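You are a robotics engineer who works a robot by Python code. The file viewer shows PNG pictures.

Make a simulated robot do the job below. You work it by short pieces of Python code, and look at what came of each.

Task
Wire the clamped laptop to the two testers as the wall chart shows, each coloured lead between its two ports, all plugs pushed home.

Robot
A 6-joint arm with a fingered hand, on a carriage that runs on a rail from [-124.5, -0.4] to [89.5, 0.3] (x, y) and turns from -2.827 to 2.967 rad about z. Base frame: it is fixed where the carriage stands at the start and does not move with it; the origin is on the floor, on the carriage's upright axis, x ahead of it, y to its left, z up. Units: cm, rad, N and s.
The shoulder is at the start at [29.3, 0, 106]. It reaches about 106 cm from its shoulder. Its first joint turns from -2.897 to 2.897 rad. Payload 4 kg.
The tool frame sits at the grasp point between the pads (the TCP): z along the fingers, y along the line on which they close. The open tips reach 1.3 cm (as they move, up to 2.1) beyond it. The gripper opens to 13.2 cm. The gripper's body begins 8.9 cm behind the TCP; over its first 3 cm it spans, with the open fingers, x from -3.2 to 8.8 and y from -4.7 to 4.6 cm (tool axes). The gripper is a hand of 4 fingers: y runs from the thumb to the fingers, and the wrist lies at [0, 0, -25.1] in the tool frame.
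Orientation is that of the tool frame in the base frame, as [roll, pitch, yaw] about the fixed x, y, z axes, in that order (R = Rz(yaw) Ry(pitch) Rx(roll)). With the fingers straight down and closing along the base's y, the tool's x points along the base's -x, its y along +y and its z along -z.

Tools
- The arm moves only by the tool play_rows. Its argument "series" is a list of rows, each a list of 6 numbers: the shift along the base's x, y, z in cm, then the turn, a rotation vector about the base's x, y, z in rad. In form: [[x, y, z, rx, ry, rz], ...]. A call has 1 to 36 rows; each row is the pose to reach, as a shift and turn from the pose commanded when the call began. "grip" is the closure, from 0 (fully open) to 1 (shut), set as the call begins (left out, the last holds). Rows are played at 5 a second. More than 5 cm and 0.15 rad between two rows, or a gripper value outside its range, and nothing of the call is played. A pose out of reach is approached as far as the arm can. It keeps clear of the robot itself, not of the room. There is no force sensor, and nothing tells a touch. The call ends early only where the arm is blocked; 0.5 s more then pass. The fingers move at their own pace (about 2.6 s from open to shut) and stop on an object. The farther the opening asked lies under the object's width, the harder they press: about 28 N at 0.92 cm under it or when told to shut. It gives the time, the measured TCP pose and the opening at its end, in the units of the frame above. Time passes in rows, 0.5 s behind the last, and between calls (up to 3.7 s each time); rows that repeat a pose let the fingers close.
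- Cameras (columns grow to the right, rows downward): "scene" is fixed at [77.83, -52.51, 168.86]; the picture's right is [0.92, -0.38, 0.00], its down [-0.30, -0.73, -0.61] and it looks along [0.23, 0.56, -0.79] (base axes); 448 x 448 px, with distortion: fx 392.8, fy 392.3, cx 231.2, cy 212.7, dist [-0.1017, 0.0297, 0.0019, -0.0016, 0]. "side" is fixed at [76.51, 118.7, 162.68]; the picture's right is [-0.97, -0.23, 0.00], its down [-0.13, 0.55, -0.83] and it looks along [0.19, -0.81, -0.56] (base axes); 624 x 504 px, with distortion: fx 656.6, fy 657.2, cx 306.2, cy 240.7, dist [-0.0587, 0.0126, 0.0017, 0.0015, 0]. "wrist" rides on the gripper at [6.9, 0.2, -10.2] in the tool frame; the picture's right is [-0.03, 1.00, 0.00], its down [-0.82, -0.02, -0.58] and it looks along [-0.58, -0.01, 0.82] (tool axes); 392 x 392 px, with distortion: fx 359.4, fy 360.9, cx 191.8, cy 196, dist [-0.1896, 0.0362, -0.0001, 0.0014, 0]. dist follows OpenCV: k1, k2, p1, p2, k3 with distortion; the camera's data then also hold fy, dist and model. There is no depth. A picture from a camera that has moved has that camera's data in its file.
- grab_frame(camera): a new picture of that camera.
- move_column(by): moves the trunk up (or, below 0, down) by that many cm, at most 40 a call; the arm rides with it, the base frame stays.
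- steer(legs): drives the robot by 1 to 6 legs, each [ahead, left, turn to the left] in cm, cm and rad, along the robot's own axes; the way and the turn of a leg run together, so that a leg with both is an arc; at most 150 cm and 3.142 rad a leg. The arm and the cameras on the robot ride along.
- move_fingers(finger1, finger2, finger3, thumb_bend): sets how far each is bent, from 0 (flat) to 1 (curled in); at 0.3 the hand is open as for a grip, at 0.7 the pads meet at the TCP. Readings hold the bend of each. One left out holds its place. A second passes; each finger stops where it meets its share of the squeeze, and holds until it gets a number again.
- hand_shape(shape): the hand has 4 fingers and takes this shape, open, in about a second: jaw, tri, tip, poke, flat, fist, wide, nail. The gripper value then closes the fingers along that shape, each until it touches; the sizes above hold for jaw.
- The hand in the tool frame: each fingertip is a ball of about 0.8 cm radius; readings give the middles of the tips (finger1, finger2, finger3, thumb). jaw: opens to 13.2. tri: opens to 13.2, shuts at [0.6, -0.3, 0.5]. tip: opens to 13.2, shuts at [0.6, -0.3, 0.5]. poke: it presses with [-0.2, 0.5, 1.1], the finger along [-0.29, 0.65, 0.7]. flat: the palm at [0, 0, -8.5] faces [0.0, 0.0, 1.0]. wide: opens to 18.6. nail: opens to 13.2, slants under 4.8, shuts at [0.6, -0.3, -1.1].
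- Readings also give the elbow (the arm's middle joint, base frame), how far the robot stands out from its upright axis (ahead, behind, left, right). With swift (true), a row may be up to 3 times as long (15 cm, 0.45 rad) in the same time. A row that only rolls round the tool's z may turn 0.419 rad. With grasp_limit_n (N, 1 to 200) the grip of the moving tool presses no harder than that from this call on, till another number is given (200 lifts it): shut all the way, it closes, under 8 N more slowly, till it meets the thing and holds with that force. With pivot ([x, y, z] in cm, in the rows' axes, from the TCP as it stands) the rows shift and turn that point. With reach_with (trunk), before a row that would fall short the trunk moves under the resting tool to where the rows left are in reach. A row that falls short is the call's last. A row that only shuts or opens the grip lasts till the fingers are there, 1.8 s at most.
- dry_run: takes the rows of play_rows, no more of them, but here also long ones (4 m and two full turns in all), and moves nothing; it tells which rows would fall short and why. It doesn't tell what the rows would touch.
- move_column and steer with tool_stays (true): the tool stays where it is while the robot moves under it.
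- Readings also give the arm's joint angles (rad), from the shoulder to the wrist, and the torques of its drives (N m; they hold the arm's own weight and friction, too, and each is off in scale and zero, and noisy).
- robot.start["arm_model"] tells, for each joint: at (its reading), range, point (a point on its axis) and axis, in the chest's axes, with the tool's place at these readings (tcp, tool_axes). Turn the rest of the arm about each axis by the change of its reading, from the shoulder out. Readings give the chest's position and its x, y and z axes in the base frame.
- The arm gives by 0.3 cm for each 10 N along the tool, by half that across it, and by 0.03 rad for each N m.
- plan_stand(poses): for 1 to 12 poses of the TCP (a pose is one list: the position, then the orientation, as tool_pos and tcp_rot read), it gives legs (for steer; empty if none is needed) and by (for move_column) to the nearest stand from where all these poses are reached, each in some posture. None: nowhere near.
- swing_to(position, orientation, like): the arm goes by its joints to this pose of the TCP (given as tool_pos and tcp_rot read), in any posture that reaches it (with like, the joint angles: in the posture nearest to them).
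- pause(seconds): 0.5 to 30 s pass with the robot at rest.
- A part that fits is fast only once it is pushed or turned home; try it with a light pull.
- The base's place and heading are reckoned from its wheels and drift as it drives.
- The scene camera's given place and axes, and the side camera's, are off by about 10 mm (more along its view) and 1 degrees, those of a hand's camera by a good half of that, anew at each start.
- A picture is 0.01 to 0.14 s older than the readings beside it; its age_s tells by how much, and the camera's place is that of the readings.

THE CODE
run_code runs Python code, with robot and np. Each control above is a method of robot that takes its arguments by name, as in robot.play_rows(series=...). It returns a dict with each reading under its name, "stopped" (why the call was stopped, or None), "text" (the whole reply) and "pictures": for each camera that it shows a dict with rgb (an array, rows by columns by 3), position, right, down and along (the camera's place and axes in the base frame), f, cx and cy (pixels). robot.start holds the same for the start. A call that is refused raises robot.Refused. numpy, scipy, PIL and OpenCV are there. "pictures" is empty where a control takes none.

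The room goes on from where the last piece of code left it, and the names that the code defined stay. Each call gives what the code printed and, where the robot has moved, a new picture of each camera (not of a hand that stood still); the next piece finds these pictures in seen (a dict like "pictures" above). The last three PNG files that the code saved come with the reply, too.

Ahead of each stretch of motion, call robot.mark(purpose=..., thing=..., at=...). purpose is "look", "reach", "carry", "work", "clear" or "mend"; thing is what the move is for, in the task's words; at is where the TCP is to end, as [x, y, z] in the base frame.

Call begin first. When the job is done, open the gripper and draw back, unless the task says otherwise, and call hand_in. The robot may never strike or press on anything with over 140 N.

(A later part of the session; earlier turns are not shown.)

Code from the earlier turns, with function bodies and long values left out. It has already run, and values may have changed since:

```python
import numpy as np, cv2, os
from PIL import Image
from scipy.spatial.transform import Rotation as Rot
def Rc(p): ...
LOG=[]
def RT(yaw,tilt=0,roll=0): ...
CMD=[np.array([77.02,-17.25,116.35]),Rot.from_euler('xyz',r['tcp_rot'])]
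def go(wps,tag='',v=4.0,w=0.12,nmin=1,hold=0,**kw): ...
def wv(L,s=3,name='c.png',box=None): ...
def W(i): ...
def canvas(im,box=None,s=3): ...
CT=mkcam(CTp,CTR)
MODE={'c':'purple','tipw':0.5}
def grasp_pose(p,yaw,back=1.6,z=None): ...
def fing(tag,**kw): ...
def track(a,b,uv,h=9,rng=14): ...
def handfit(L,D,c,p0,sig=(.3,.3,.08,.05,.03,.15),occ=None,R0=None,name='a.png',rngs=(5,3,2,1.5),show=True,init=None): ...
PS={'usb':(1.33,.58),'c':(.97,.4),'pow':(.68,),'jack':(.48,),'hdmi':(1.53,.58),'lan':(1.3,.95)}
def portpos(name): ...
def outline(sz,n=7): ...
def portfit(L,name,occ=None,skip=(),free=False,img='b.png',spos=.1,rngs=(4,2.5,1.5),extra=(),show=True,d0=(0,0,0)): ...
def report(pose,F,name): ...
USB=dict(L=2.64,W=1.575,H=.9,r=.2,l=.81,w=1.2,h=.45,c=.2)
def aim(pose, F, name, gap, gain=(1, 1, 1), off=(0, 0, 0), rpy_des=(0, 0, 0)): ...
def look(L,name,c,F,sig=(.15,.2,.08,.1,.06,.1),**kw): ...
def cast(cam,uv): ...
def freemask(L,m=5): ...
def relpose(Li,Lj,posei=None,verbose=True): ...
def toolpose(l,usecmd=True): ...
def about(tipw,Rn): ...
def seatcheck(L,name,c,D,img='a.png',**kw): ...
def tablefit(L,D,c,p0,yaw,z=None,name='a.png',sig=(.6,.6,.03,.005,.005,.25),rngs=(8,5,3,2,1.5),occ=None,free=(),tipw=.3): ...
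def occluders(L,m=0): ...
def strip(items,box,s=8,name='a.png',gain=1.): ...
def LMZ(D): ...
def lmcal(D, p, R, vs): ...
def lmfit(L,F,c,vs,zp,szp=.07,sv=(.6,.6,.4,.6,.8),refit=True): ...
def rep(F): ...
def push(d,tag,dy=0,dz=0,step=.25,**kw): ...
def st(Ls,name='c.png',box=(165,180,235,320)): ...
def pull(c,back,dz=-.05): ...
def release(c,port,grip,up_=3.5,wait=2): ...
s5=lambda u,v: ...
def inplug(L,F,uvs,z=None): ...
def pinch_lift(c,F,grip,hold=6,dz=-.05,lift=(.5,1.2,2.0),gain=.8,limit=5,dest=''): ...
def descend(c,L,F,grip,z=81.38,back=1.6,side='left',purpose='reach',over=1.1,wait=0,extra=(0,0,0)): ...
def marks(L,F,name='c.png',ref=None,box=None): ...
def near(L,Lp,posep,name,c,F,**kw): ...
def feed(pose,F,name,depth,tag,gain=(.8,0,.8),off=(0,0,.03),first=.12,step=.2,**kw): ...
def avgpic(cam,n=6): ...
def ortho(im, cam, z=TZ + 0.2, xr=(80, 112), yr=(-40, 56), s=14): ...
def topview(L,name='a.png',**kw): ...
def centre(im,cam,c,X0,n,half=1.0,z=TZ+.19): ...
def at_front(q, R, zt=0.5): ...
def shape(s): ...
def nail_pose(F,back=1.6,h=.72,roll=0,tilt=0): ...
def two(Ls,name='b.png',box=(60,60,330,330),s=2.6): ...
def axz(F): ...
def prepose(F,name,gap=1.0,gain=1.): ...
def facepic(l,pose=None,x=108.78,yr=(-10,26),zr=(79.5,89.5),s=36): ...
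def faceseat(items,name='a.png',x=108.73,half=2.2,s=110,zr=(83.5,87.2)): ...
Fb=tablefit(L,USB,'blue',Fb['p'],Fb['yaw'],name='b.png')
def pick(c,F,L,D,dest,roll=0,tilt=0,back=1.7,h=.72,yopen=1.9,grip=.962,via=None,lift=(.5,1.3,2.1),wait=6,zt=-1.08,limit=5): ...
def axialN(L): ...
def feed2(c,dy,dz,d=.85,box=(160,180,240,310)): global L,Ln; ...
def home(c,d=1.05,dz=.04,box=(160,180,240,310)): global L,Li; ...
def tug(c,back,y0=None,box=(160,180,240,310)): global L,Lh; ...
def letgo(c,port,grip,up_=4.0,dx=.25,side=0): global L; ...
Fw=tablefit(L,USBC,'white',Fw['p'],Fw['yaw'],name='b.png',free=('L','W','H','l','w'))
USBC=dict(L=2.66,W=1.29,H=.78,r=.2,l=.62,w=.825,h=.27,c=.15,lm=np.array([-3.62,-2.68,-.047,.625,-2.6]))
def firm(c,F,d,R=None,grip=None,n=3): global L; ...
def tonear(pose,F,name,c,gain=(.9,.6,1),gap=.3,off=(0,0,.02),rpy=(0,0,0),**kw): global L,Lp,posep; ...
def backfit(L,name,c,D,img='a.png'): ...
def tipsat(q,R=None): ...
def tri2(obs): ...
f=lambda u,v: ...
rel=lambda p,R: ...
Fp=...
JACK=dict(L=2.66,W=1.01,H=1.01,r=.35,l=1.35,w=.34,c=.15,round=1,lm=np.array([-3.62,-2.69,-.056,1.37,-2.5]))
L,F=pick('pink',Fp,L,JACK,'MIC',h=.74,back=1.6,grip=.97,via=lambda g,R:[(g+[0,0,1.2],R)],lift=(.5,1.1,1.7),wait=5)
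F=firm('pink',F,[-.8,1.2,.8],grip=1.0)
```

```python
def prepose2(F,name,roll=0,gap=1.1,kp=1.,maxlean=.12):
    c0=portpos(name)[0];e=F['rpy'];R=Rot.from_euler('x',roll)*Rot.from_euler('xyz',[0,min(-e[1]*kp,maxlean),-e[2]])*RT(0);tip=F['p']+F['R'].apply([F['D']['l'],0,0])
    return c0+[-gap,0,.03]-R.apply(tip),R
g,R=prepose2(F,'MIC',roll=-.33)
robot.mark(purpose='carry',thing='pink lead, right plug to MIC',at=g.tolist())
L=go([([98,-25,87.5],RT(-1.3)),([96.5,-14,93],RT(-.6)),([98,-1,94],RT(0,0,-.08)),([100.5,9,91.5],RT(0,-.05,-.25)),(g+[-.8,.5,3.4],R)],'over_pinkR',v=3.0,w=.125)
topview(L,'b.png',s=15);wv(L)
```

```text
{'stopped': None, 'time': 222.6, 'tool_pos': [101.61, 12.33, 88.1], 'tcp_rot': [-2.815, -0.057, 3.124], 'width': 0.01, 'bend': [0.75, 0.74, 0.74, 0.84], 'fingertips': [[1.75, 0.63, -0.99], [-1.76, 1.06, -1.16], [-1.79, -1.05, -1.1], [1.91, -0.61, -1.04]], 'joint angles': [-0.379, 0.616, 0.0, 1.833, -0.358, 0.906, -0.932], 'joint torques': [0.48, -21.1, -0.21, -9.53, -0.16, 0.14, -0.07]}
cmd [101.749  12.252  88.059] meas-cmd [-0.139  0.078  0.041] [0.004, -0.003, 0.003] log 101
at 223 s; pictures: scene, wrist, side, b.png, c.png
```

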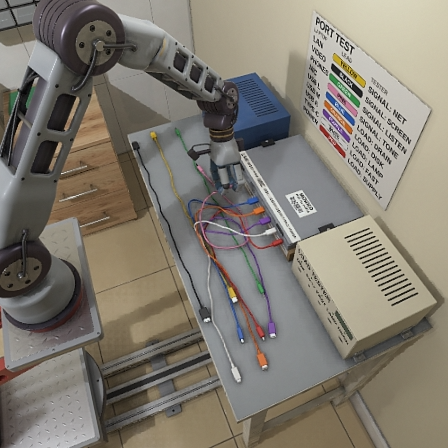

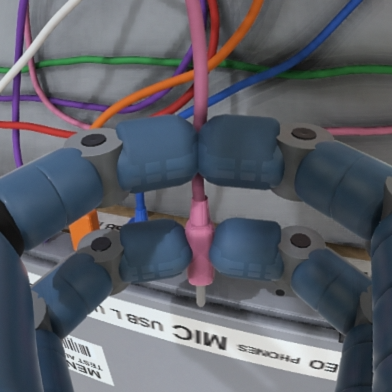

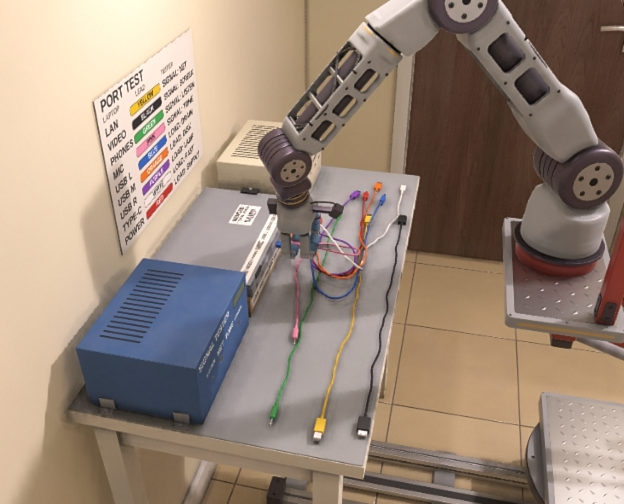

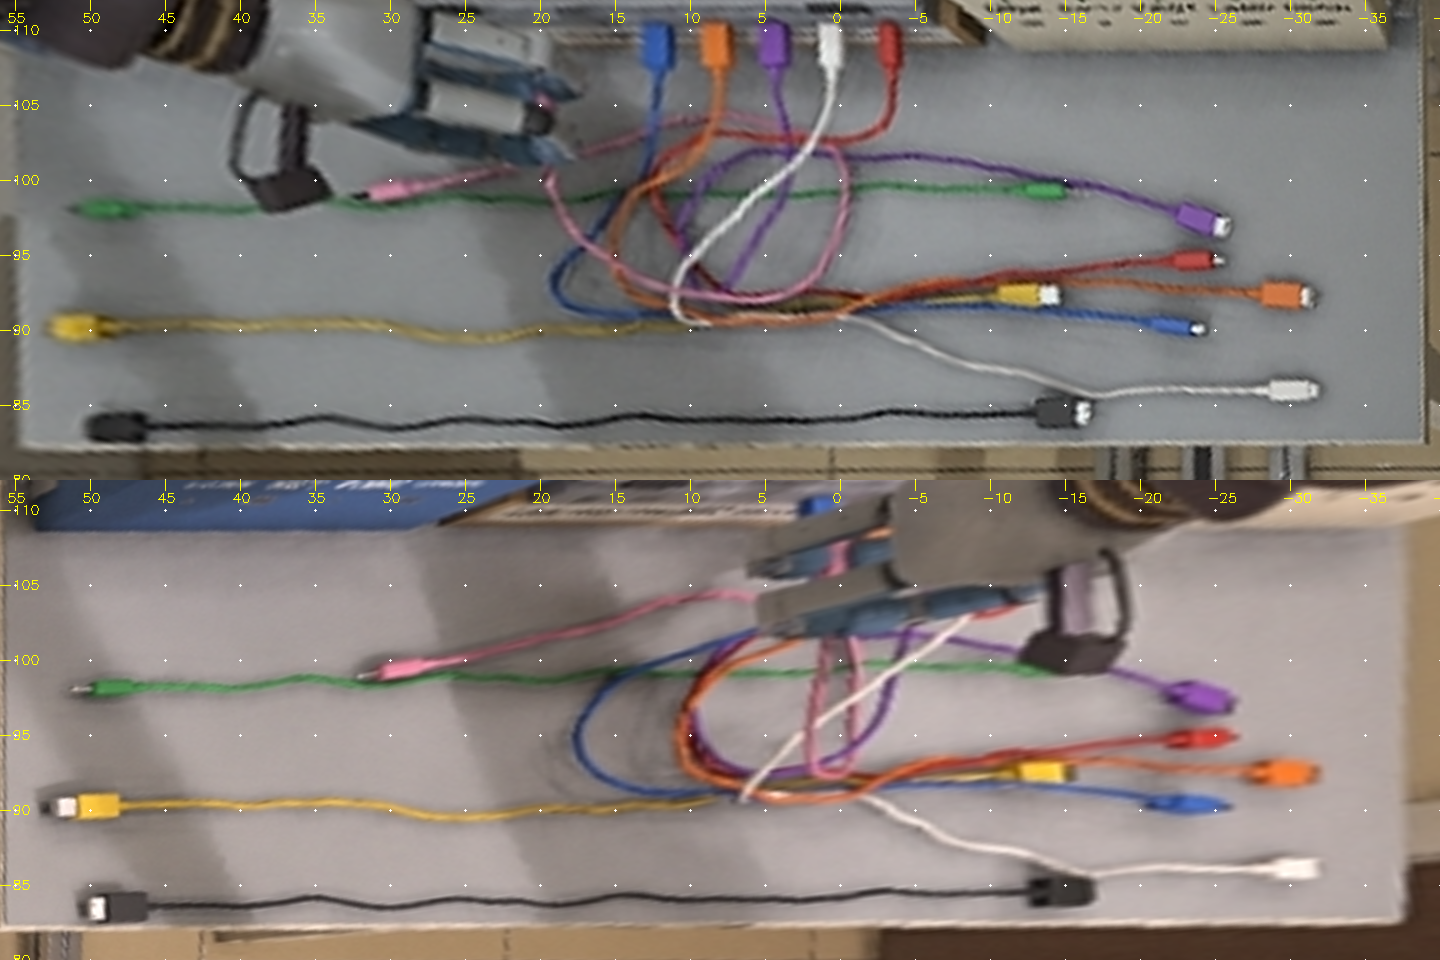

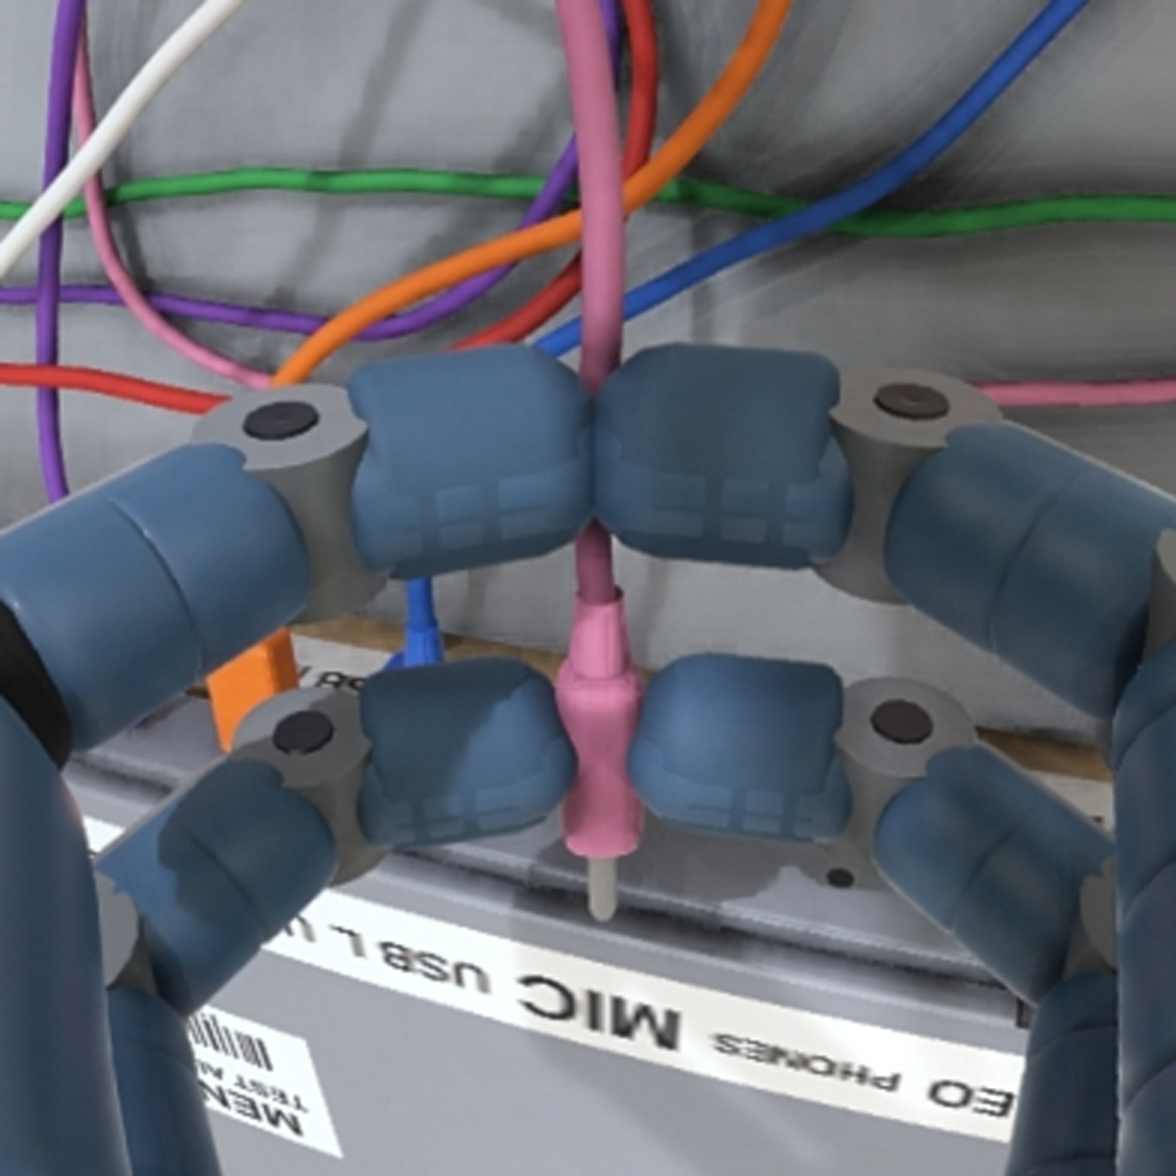

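```python
MODE['tipw']=.3
def pfit(L,F,c,zp,sig=(.15,.3,.05,.02,.06,.1),rngs=(5,3,2,1.5)):
    # prior: the axis passes the pinch at tool z = zp
    ax=F['R'].apply([1,0,0]);p=F['p']+[0,0,zp-axz(F)]
    F=handfit(L,F['D'],c,p,sig=sig,occ=occluders(L),R0=F['R'],rngs=rngs);print('axis z',axz(F));return F
F=pfit(L,F,'pink',-.8)
g,R=prepose2(F,'MIC',roll=-.33)
L=go([(g+[-.25,.15,1.2],R),(g,R)],'pre_pinkR',v=1.5)
pose,F=look(L,'MIC','pink',F,sig=(.08,.3,.04,.02,.04,.1),skip=('USBR','POWER','USBM','USBL','TYPEC'));print(axz(F));wv(L)
```

```text
in hand p [-3.687 -0.01  -0.921] rpy(level hand) [ 0.008 -0.075  0.   ] sd [0.056 0.015 0.047 0.02  0.027 0.017] rms 0.11
axis z -0.7783098775556794
{'stopped': None, 'time': 224.0, 'tool_pos': [102.54, 11.8, 84.65], 'tcp_rot': [-2.809, -0.07, 3.116], 'width': 0.01, 'bend': [0.75, 0.74, 0.74, 0.84], 'fingertips': [[1.75, 0.63, -0.99], [-1.76, 1.06, -1.16], [-1.79, -1.05, -1.1], [1.91, -0.61, -1.04]], 'joint angles': [-0.365, 0.691, 0.0, 1.808, -0.37, 0.871, -0.922], 'joint torques': [-0.28, -21.1, -0.49, -8.77, -0.16, 0.18, 0.05]}
cmd [102.534  11.753  84.661] meas-cmd [ 0.006  0.047 -0.011] [-0.002, -0.001, -0.001] log 102
in hand p [-3.683 -0.012 -0.921] rpy(level hand) [ 0.008 -0.081  0.004] sd [0.047 0.016 0.036 0.02  0.037 0.013] rms 0.15
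port fit: tool [102.567  11.856  84.63 ] shift [ 0.016 -0.057 -0.044] sd [0.04  0.014 0.034] rot [ 0.  0. -0.] dsize [-0.004  0.   ] n 32 rms 0.16
tip - port [-1.071  0.109  0.009] plug rpy [-0.323 -0.005  0.006] body front - face -2.42
-0.7673979630203283
at 224 s; pictures: scene, wrist, side, a.png, b.png, c.png
```

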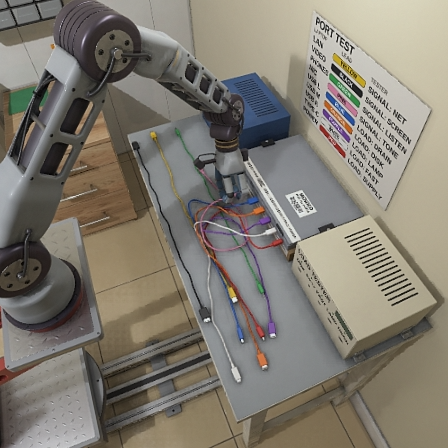

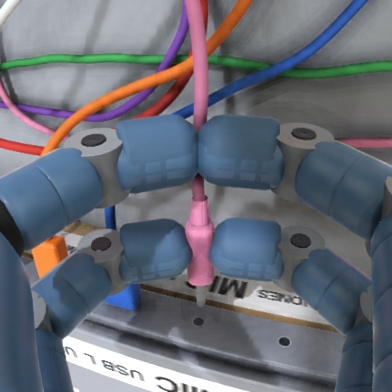

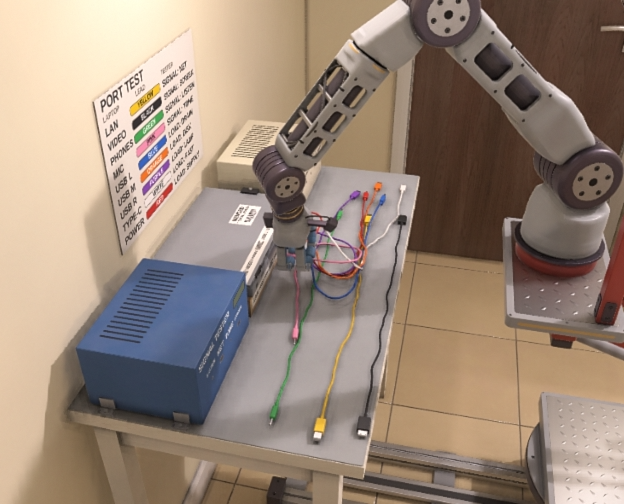

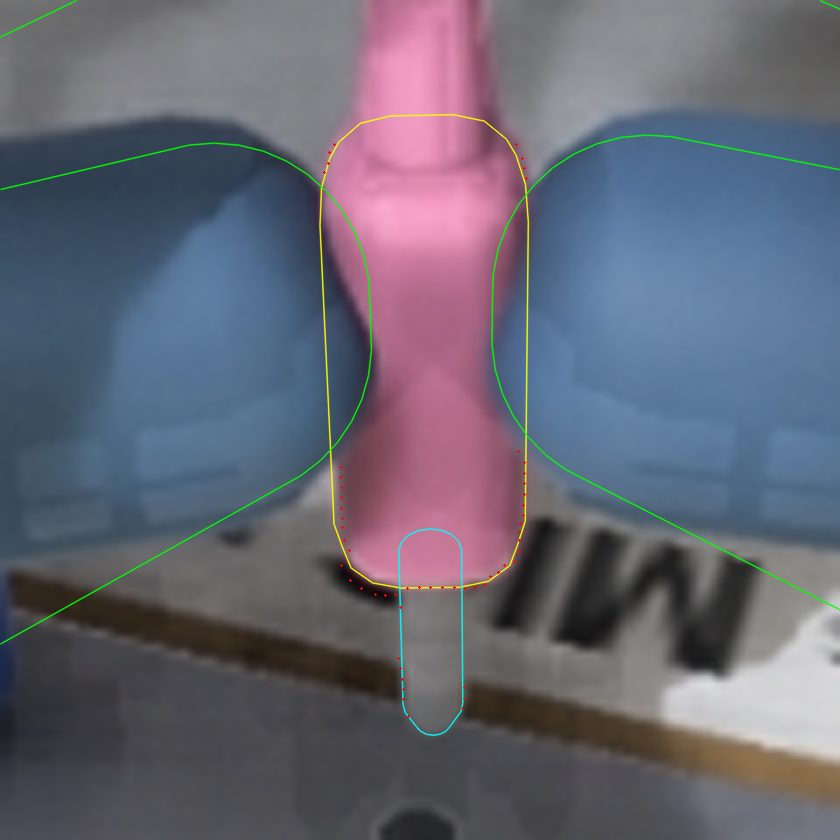

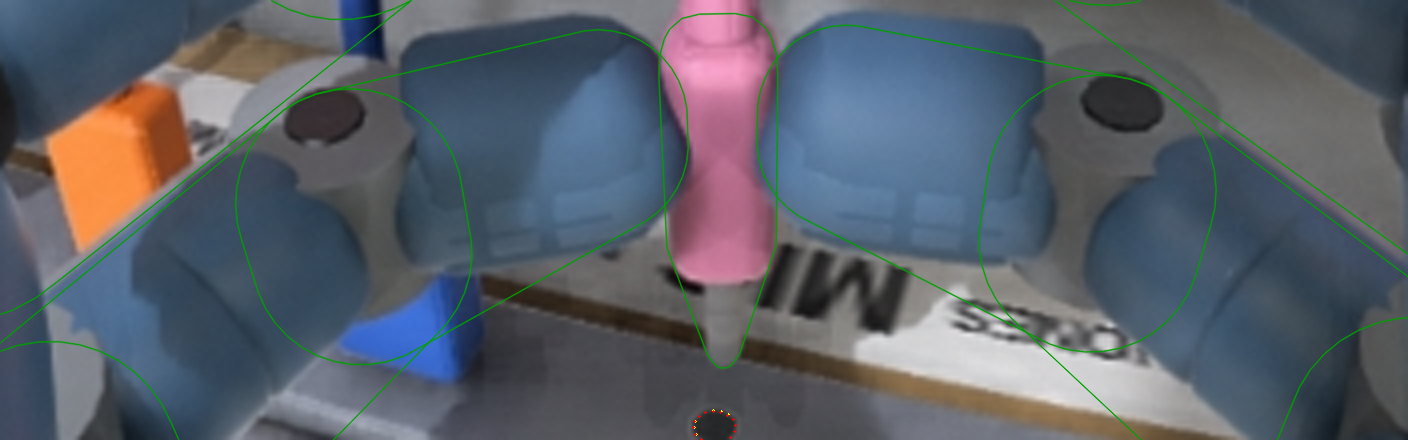

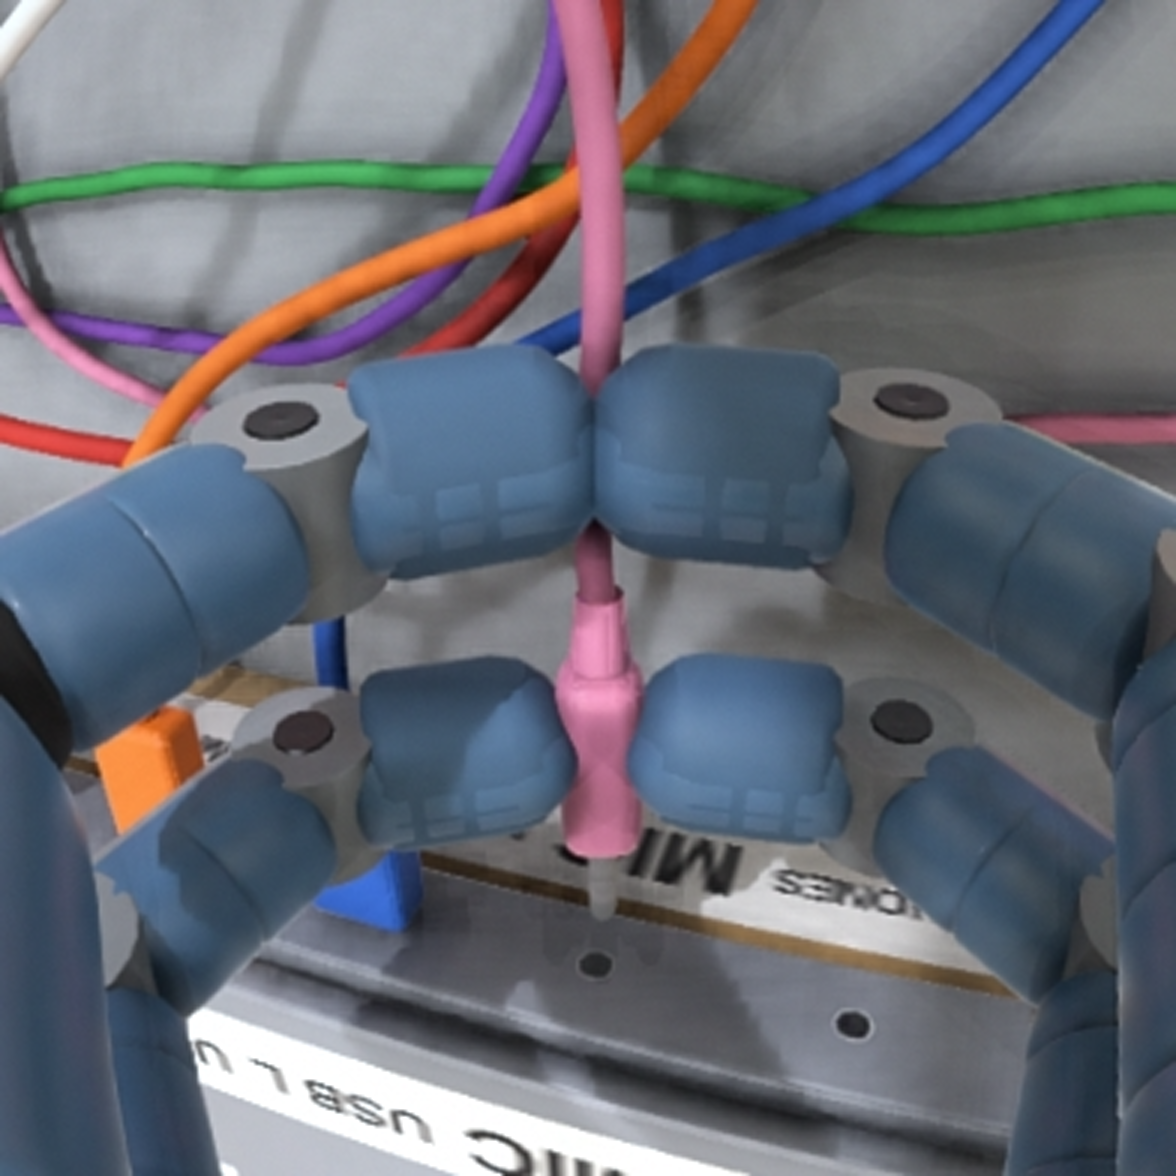

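```python
def downx(l,D,c,Ft):
    F_=tablefit(l,D,c,Ft['p'],Ft['yaw'],name='b.png',sig=(.4,.4,.02,.005,.005,.1),rngs=(5,3,2,1.5));p,R=toolpose(l);q=R.inv().apply(F_['p']-p);print('in hand at table',q);return q
q=downx(LOG[98],JACK,'pink',Fp);q=downx(LOG[79],USBC,'white',Fw);q=downx(LOG[69],USB,'blue',Fb)
```

```text
{'L': 2.66, 'W': 1.01, 'H': 1.01, 'r': 0.35, 'l': 1.35, 'w': 0.34, 'c': 0.15, 'round': 1.0} p [101.308 -34.641  80.686] rpy [ 0.    0.   -1.63] sd [0.04  0.014 0.02  0.005 0.005 0.011] rms 0.11
in hand at table [-3.54  -0.124 -0.84 ]
{'L': 2.66, 'W': 1.29, 'H': 0.78, 'r': 0.2, 'l': 0.62, 'w': 0.825, 'h': 0.27, 'c': 0.15} p [88.645 33.325 80.586] rpy [0.    0.    1.621] sd [0.024 0.008 0.019 0.005 0.005 0.005] rms 0.23
in hand at table [-3.495  0.015 -0.424]
{'L': 2.64, 'W': 1.575, 'H': 0.9, 'r': 0.2, 'l': 0.81, 'w': 1.2, 'h': 0.45, 'c': 0.2} p [87.079 40.656 80.629] rpy [-0.001 -0.001  1.59 ] sd [0.021 0.011 0.018 0.005 0.005 0.007] rms 0.16
in hand at table [-3.444  0.071 -0.572]
at 224 s; pictures: b.png
```

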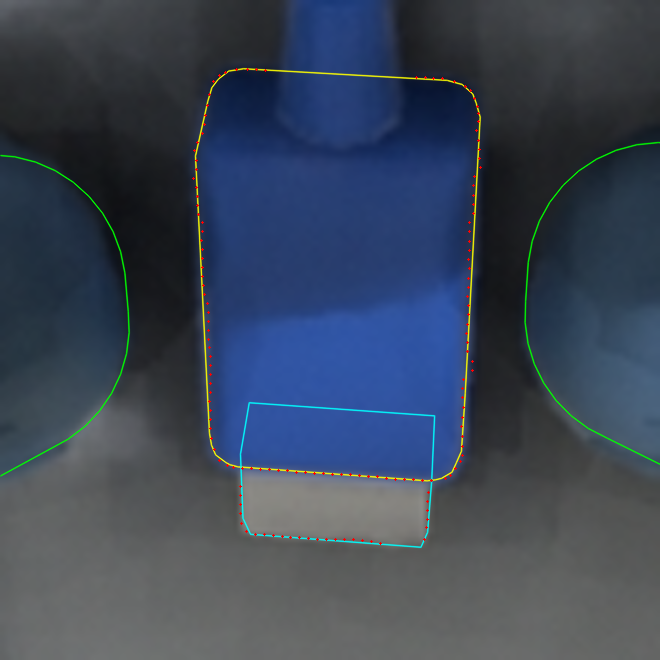

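```python
def xfit(L,F,c,x0,sx=.03):
    cam=CT;o=cam['position'];d=F['p']-o;p=o+d*(x0-o[0])/d[0]
    F=handfit(L,F['D'],c,p,sig=(sx,.2,.1,.02,.04,.1),occ=occluders(L),R0=F['R'],rngs=(3,2,1.5));print('axis z',axz(F));return F
F=xfit(L,F,'pink',-3.56);report(pose,F,'MIC')
pose,F=tonear(pose,F,'MIC','pink',gain=(0,.7,1),rpy=(-.32,0,0),gap=.25,off=(0,0,0),skip=('USBR','POWER','USBM','USBL','TYPEC'))
```

```text
in hand p [-3.561 -0.011 -1.03 ] rpy(level hand) [ 0.008 -0.082  0.003] sd [0.029 0.016 0.046 0.02  0.034 0.01 ] rms 0.15
axis z -0.8858989706090747
tip - port [-1.186  0.147  0.121] plug rpy [-0.323 -0.006  0.004] body front - face -2.54
{'stopped': None, 'time': 225.0, 'tool_pos': [103.36, 11.68, 84.65], 'tcp_rot': [-2.809, -0.07, 3.116], 'width': 0.01, 'bend': [0.75, 0.74, 0.74, 0.84], 'fingertips': [[1.75, 0.63, -0.99], [-1.76, 1.06, -1.16], [-1.79, -1.05, -1.1], [1.91, -0.61, -1.04]], 'joint angles': [-0.356, 0.705, 0.0, 1.78, -0.368, 0.88, -0.934], 'joint torques': [-0.01, -21.58, -0.18, -9.35, -0.2, 0.21, -0.07]}
cmd [103.466  11.627  84.559] meas-cmd [-0.106  0.053  0.091] [-0.002, -0.005, 0.004] log 103
in hand p [-3.561  0.008 -1.031] rpy(level hand) [ 0.006 -0.082  0.01 ] sd [0.03  0.05  0.023 0.095 0.019 0.028] rms 0.11
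pic move [ 0.908 -0.191 -0.148] [-0.002 -0.001 -0.001] | read move [ 0.919 -0.161 -0.078] [ 0.001 -0.001 -0.001] n 2087 rms 0.97
tip - port [-0.276 -0.02  -0.032] plug rpy [-0.326 -0.005  0.01 ] body front - face -1.63
port fit: tool [103.453  11.68   84.512] shift [-0.017 -0.073 -0.085] sd [0.038 0.013 0.033] rot [ 0.     0.    -0.001] dsize [-0.004  0.   ] n 29 rms 0.19
tip - port [-0.299 -0.006 -0.   ] plug rpy [-0.323 -0.005  0.011] body front - face -1.65
model marks [201.045 227.087 286.732 307.193 218.767]
at 225 s; pictures: scene, wrist, side, a.png, b.png, c.png
```

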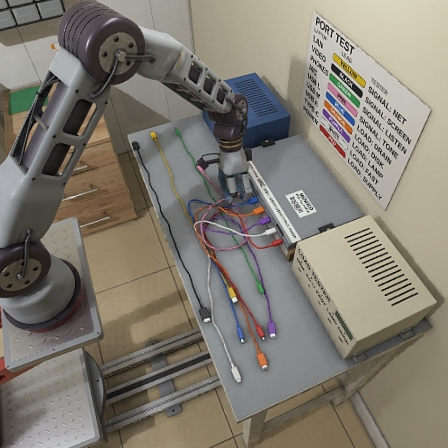

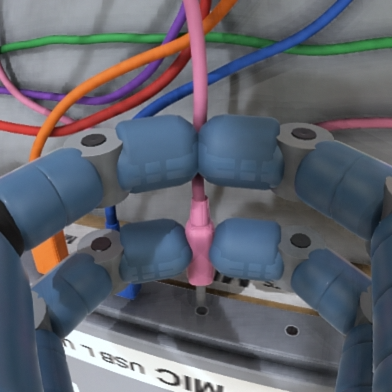

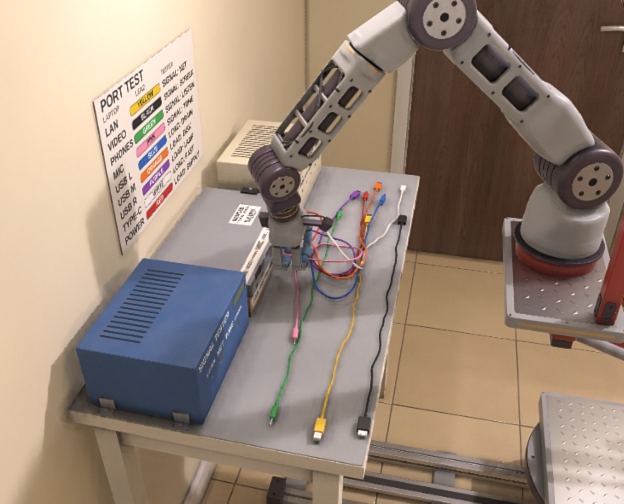

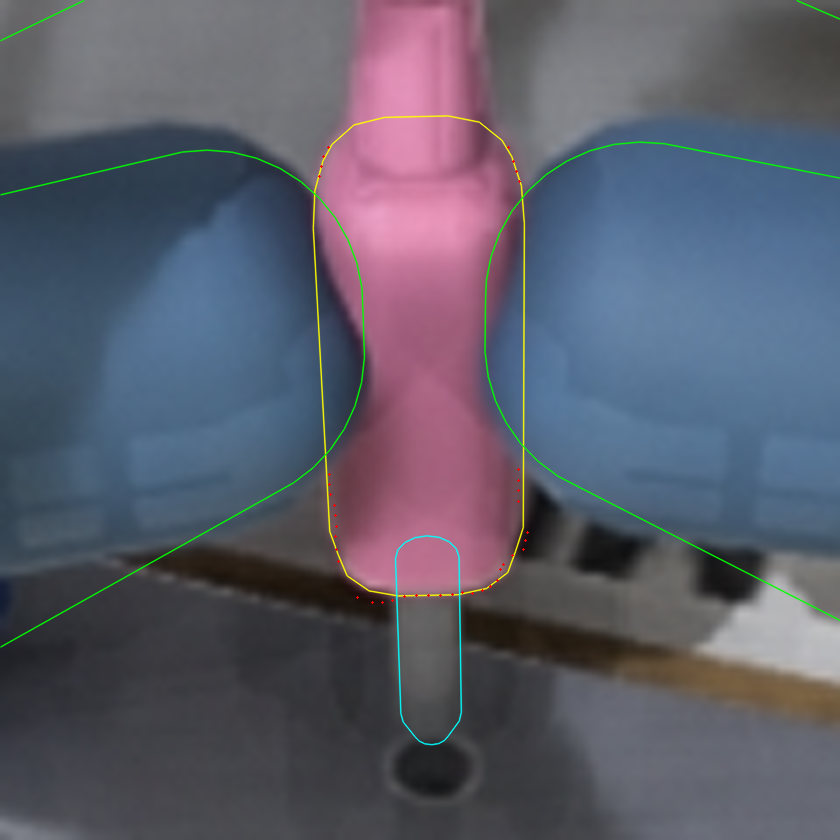

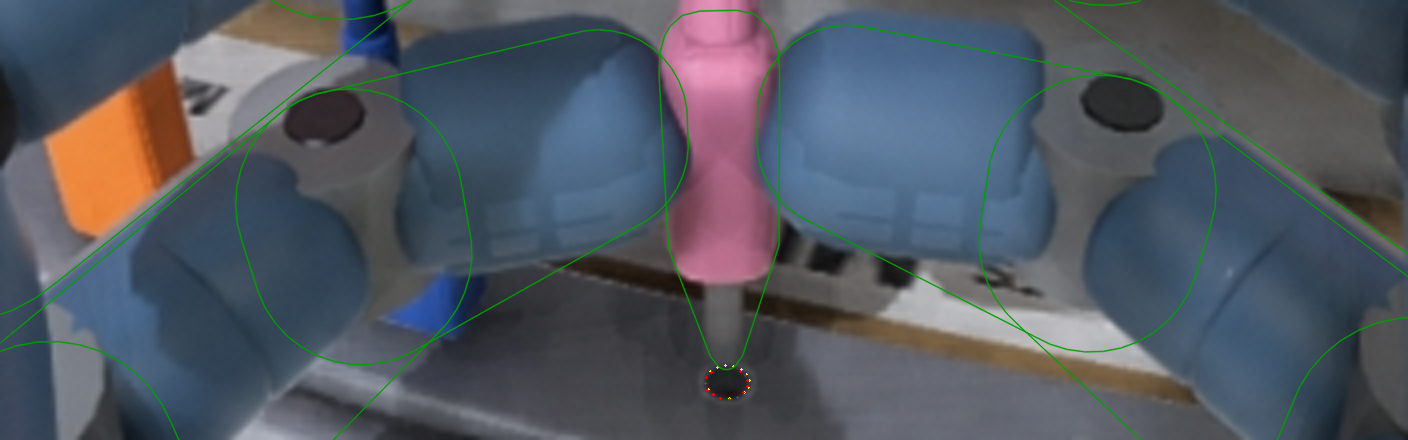

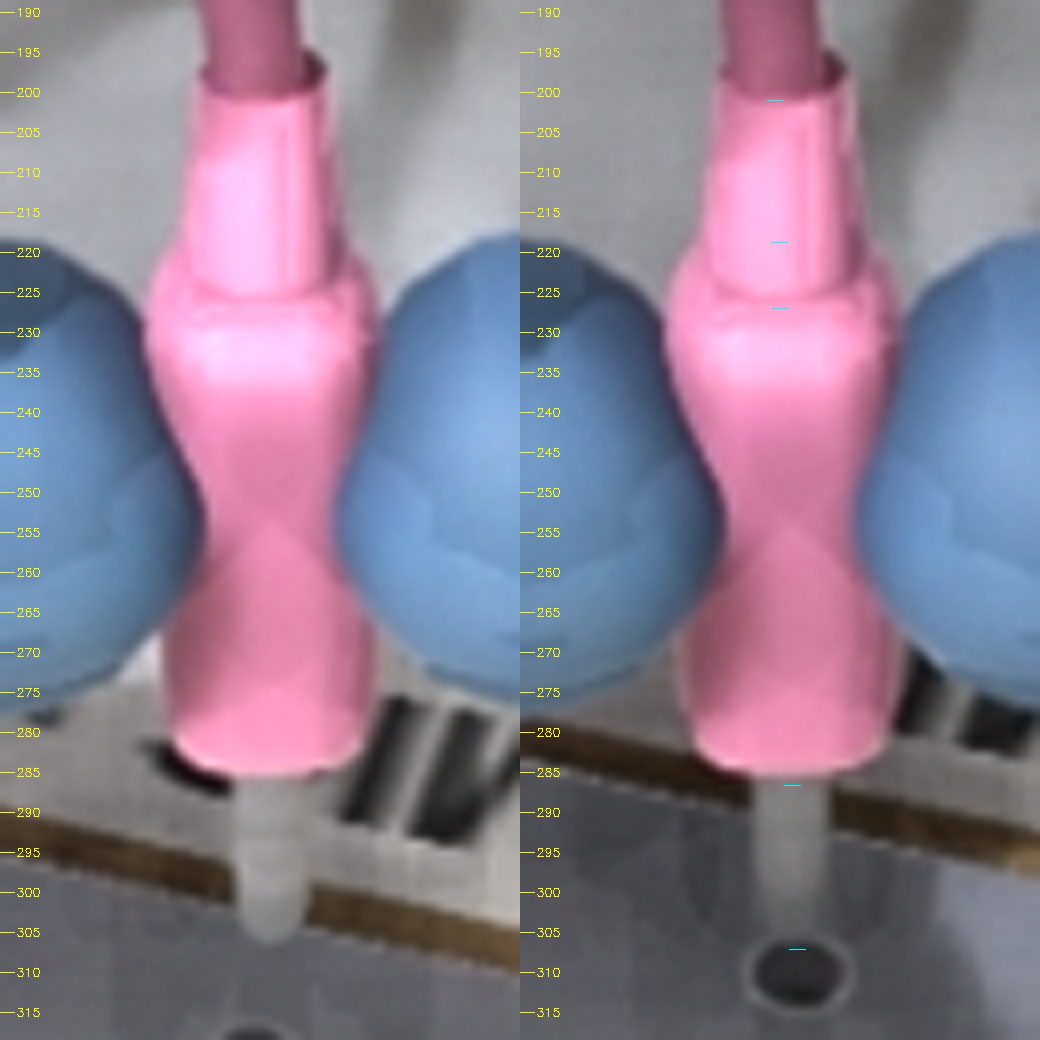

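```python
feed2('pink',.03,.04,d=.9,box=(160,195,240,325))
```

```text
{'stopped': None, 'time': 226.5, 'tool_pos': [104.11, 11.71, 84.63], 'tcp_rot': [-2.809, -0.07, 3.116], 'width': 0.01, 'bend': [0.75, 0.74, 0.74, 0.84], 'fingertips': [[1.75, 0.63, -0.99], [-1.78, 0.99, -1.07], [-1.77, -1.17, -1.13], [1.91, -0.61, -1.04]], 'joint angles': [-0.353, 0.717, 0.0, 1.754, -0.365, 0.894, -0.942], 'joint torques': [0.34, -21.93, -0.24, -12.11, -0.55, -0.6, -0.06]}
cmd [104.366  11.657  84.619] meas-cmd [-0.256  0.053  0.011] [-0.002, -0.005, 0.004] log 104
pic move [ 0.899 -0.136 -0.145] [ 0.013 -0.011  0.024] | read move [0.725 0.045 0.001] [-0.001  0.    -0.001] n 2210 rms 0.92
N 2.34375
at 226 s; pictures: scene, wrist, side, c.png
```

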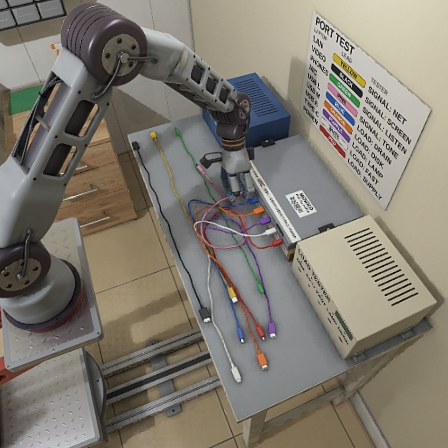

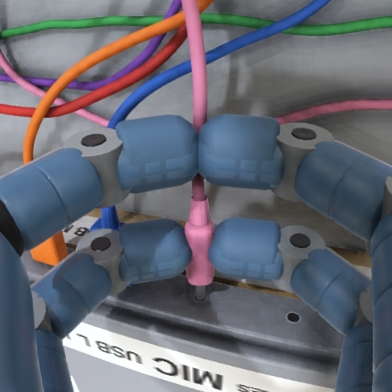

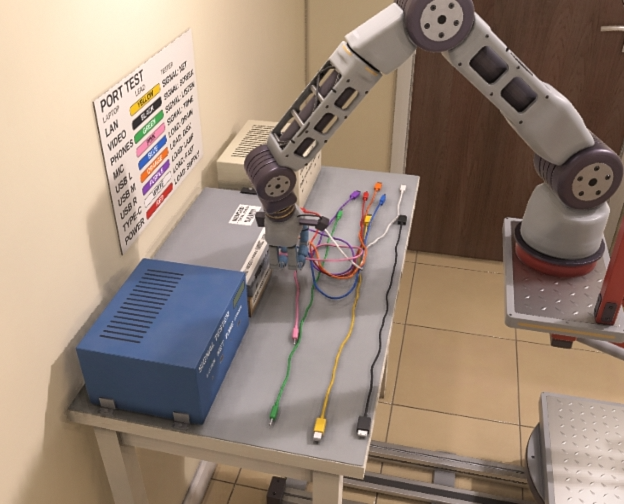

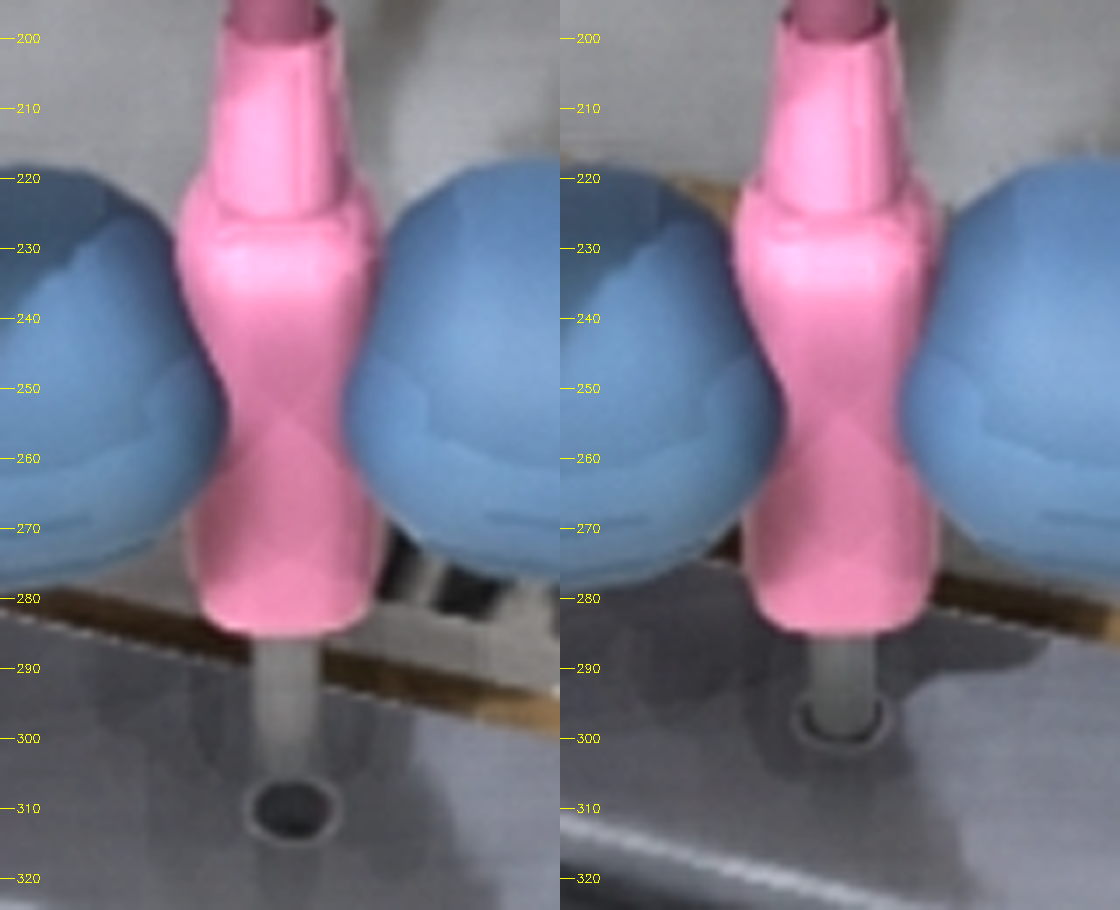

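```python
import inspect
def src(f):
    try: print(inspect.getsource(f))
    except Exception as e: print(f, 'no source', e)
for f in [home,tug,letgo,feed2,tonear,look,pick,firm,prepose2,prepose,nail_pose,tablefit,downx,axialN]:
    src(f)
print(CMD)
```

```text
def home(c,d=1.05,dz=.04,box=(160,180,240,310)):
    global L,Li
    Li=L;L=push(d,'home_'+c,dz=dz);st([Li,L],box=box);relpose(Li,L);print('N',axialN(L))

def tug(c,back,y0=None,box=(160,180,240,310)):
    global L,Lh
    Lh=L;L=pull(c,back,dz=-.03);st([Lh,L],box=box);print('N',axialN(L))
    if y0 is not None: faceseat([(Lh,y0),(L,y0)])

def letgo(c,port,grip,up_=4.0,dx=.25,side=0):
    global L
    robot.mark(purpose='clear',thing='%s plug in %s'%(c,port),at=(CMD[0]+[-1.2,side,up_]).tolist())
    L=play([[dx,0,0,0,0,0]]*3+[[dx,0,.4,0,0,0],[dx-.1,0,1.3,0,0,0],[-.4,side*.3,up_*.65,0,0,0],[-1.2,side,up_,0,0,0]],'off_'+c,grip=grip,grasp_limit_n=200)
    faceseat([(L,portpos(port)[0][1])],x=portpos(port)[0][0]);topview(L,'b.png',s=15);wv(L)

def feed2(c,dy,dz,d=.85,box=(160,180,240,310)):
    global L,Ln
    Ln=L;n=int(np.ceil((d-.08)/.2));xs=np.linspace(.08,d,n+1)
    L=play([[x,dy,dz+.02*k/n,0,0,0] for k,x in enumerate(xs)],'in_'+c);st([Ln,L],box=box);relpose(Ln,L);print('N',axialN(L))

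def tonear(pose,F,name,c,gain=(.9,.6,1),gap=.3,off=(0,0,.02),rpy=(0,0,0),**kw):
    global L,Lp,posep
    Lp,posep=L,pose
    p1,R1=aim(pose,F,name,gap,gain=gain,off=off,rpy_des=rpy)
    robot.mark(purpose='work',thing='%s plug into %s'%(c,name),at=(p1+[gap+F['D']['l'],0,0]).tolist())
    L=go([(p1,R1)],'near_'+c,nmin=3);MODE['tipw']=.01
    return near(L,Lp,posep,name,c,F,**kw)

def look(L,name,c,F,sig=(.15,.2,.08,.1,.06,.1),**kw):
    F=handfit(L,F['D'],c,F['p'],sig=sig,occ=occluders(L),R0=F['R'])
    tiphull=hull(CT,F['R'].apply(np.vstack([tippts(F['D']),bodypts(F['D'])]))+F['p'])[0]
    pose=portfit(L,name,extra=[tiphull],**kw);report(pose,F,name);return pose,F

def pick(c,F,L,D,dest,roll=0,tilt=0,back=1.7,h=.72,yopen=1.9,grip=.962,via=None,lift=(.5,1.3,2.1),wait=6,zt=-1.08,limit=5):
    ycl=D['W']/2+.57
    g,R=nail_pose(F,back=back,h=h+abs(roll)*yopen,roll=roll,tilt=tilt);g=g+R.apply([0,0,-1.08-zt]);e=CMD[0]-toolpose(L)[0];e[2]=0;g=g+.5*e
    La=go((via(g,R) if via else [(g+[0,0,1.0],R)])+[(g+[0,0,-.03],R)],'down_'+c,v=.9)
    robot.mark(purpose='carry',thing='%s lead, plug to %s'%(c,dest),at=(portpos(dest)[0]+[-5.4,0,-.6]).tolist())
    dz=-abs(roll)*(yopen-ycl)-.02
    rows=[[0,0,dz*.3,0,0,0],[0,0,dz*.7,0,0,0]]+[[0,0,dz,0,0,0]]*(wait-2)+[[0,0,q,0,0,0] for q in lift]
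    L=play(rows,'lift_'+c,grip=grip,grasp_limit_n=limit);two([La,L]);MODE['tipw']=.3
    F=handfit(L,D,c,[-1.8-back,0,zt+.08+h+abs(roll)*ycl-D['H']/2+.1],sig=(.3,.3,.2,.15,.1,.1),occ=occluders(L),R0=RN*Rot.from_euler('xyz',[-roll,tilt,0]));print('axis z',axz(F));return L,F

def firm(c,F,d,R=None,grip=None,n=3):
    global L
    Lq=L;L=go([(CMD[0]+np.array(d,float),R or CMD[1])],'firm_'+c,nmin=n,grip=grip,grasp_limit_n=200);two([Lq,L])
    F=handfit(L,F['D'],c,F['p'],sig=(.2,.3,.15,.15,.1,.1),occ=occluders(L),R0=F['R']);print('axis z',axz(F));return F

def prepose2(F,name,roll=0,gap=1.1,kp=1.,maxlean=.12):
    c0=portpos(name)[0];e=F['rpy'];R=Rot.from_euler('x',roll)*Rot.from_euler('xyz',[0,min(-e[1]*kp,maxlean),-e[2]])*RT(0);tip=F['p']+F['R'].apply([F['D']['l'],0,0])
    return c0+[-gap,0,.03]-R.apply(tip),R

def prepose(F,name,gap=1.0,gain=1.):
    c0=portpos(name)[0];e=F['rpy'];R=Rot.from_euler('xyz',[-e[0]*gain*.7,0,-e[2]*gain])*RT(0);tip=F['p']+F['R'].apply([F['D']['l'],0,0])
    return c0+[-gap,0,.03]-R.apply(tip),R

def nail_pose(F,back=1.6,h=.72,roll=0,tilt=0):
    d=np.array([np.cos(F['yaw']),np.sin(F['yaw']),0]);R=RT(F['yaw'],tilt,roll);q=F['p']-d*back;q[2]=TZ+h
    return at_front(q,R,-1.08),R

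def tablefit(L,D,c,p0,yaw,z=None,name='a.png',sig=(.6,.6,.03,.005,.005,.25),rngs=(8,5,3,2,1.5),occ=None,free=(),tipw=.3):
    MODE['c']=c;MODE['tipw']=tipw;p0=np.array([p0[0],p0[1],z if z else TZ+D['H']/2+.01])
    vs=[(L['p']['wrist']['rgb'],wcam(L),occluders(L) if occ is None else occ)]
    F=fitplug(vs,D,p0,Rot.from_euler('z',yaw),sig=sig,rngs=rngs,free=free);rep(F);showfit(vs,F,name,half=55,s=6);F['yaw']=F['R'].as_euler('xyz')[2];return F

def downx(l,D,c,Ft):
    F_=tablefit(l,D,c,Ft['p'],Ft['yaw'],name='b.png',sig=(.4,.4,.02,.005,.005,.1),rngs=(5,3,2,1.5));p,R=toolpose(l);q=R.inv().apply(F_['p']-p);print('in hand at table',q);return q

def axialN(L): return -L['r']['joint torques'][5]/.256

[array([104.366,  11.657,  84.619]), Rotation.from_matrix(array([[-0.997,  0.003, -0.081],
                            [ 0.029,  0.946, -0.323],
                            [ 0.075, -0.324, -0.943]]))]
at 226 s; pictures: none, as the robot has not moved
```

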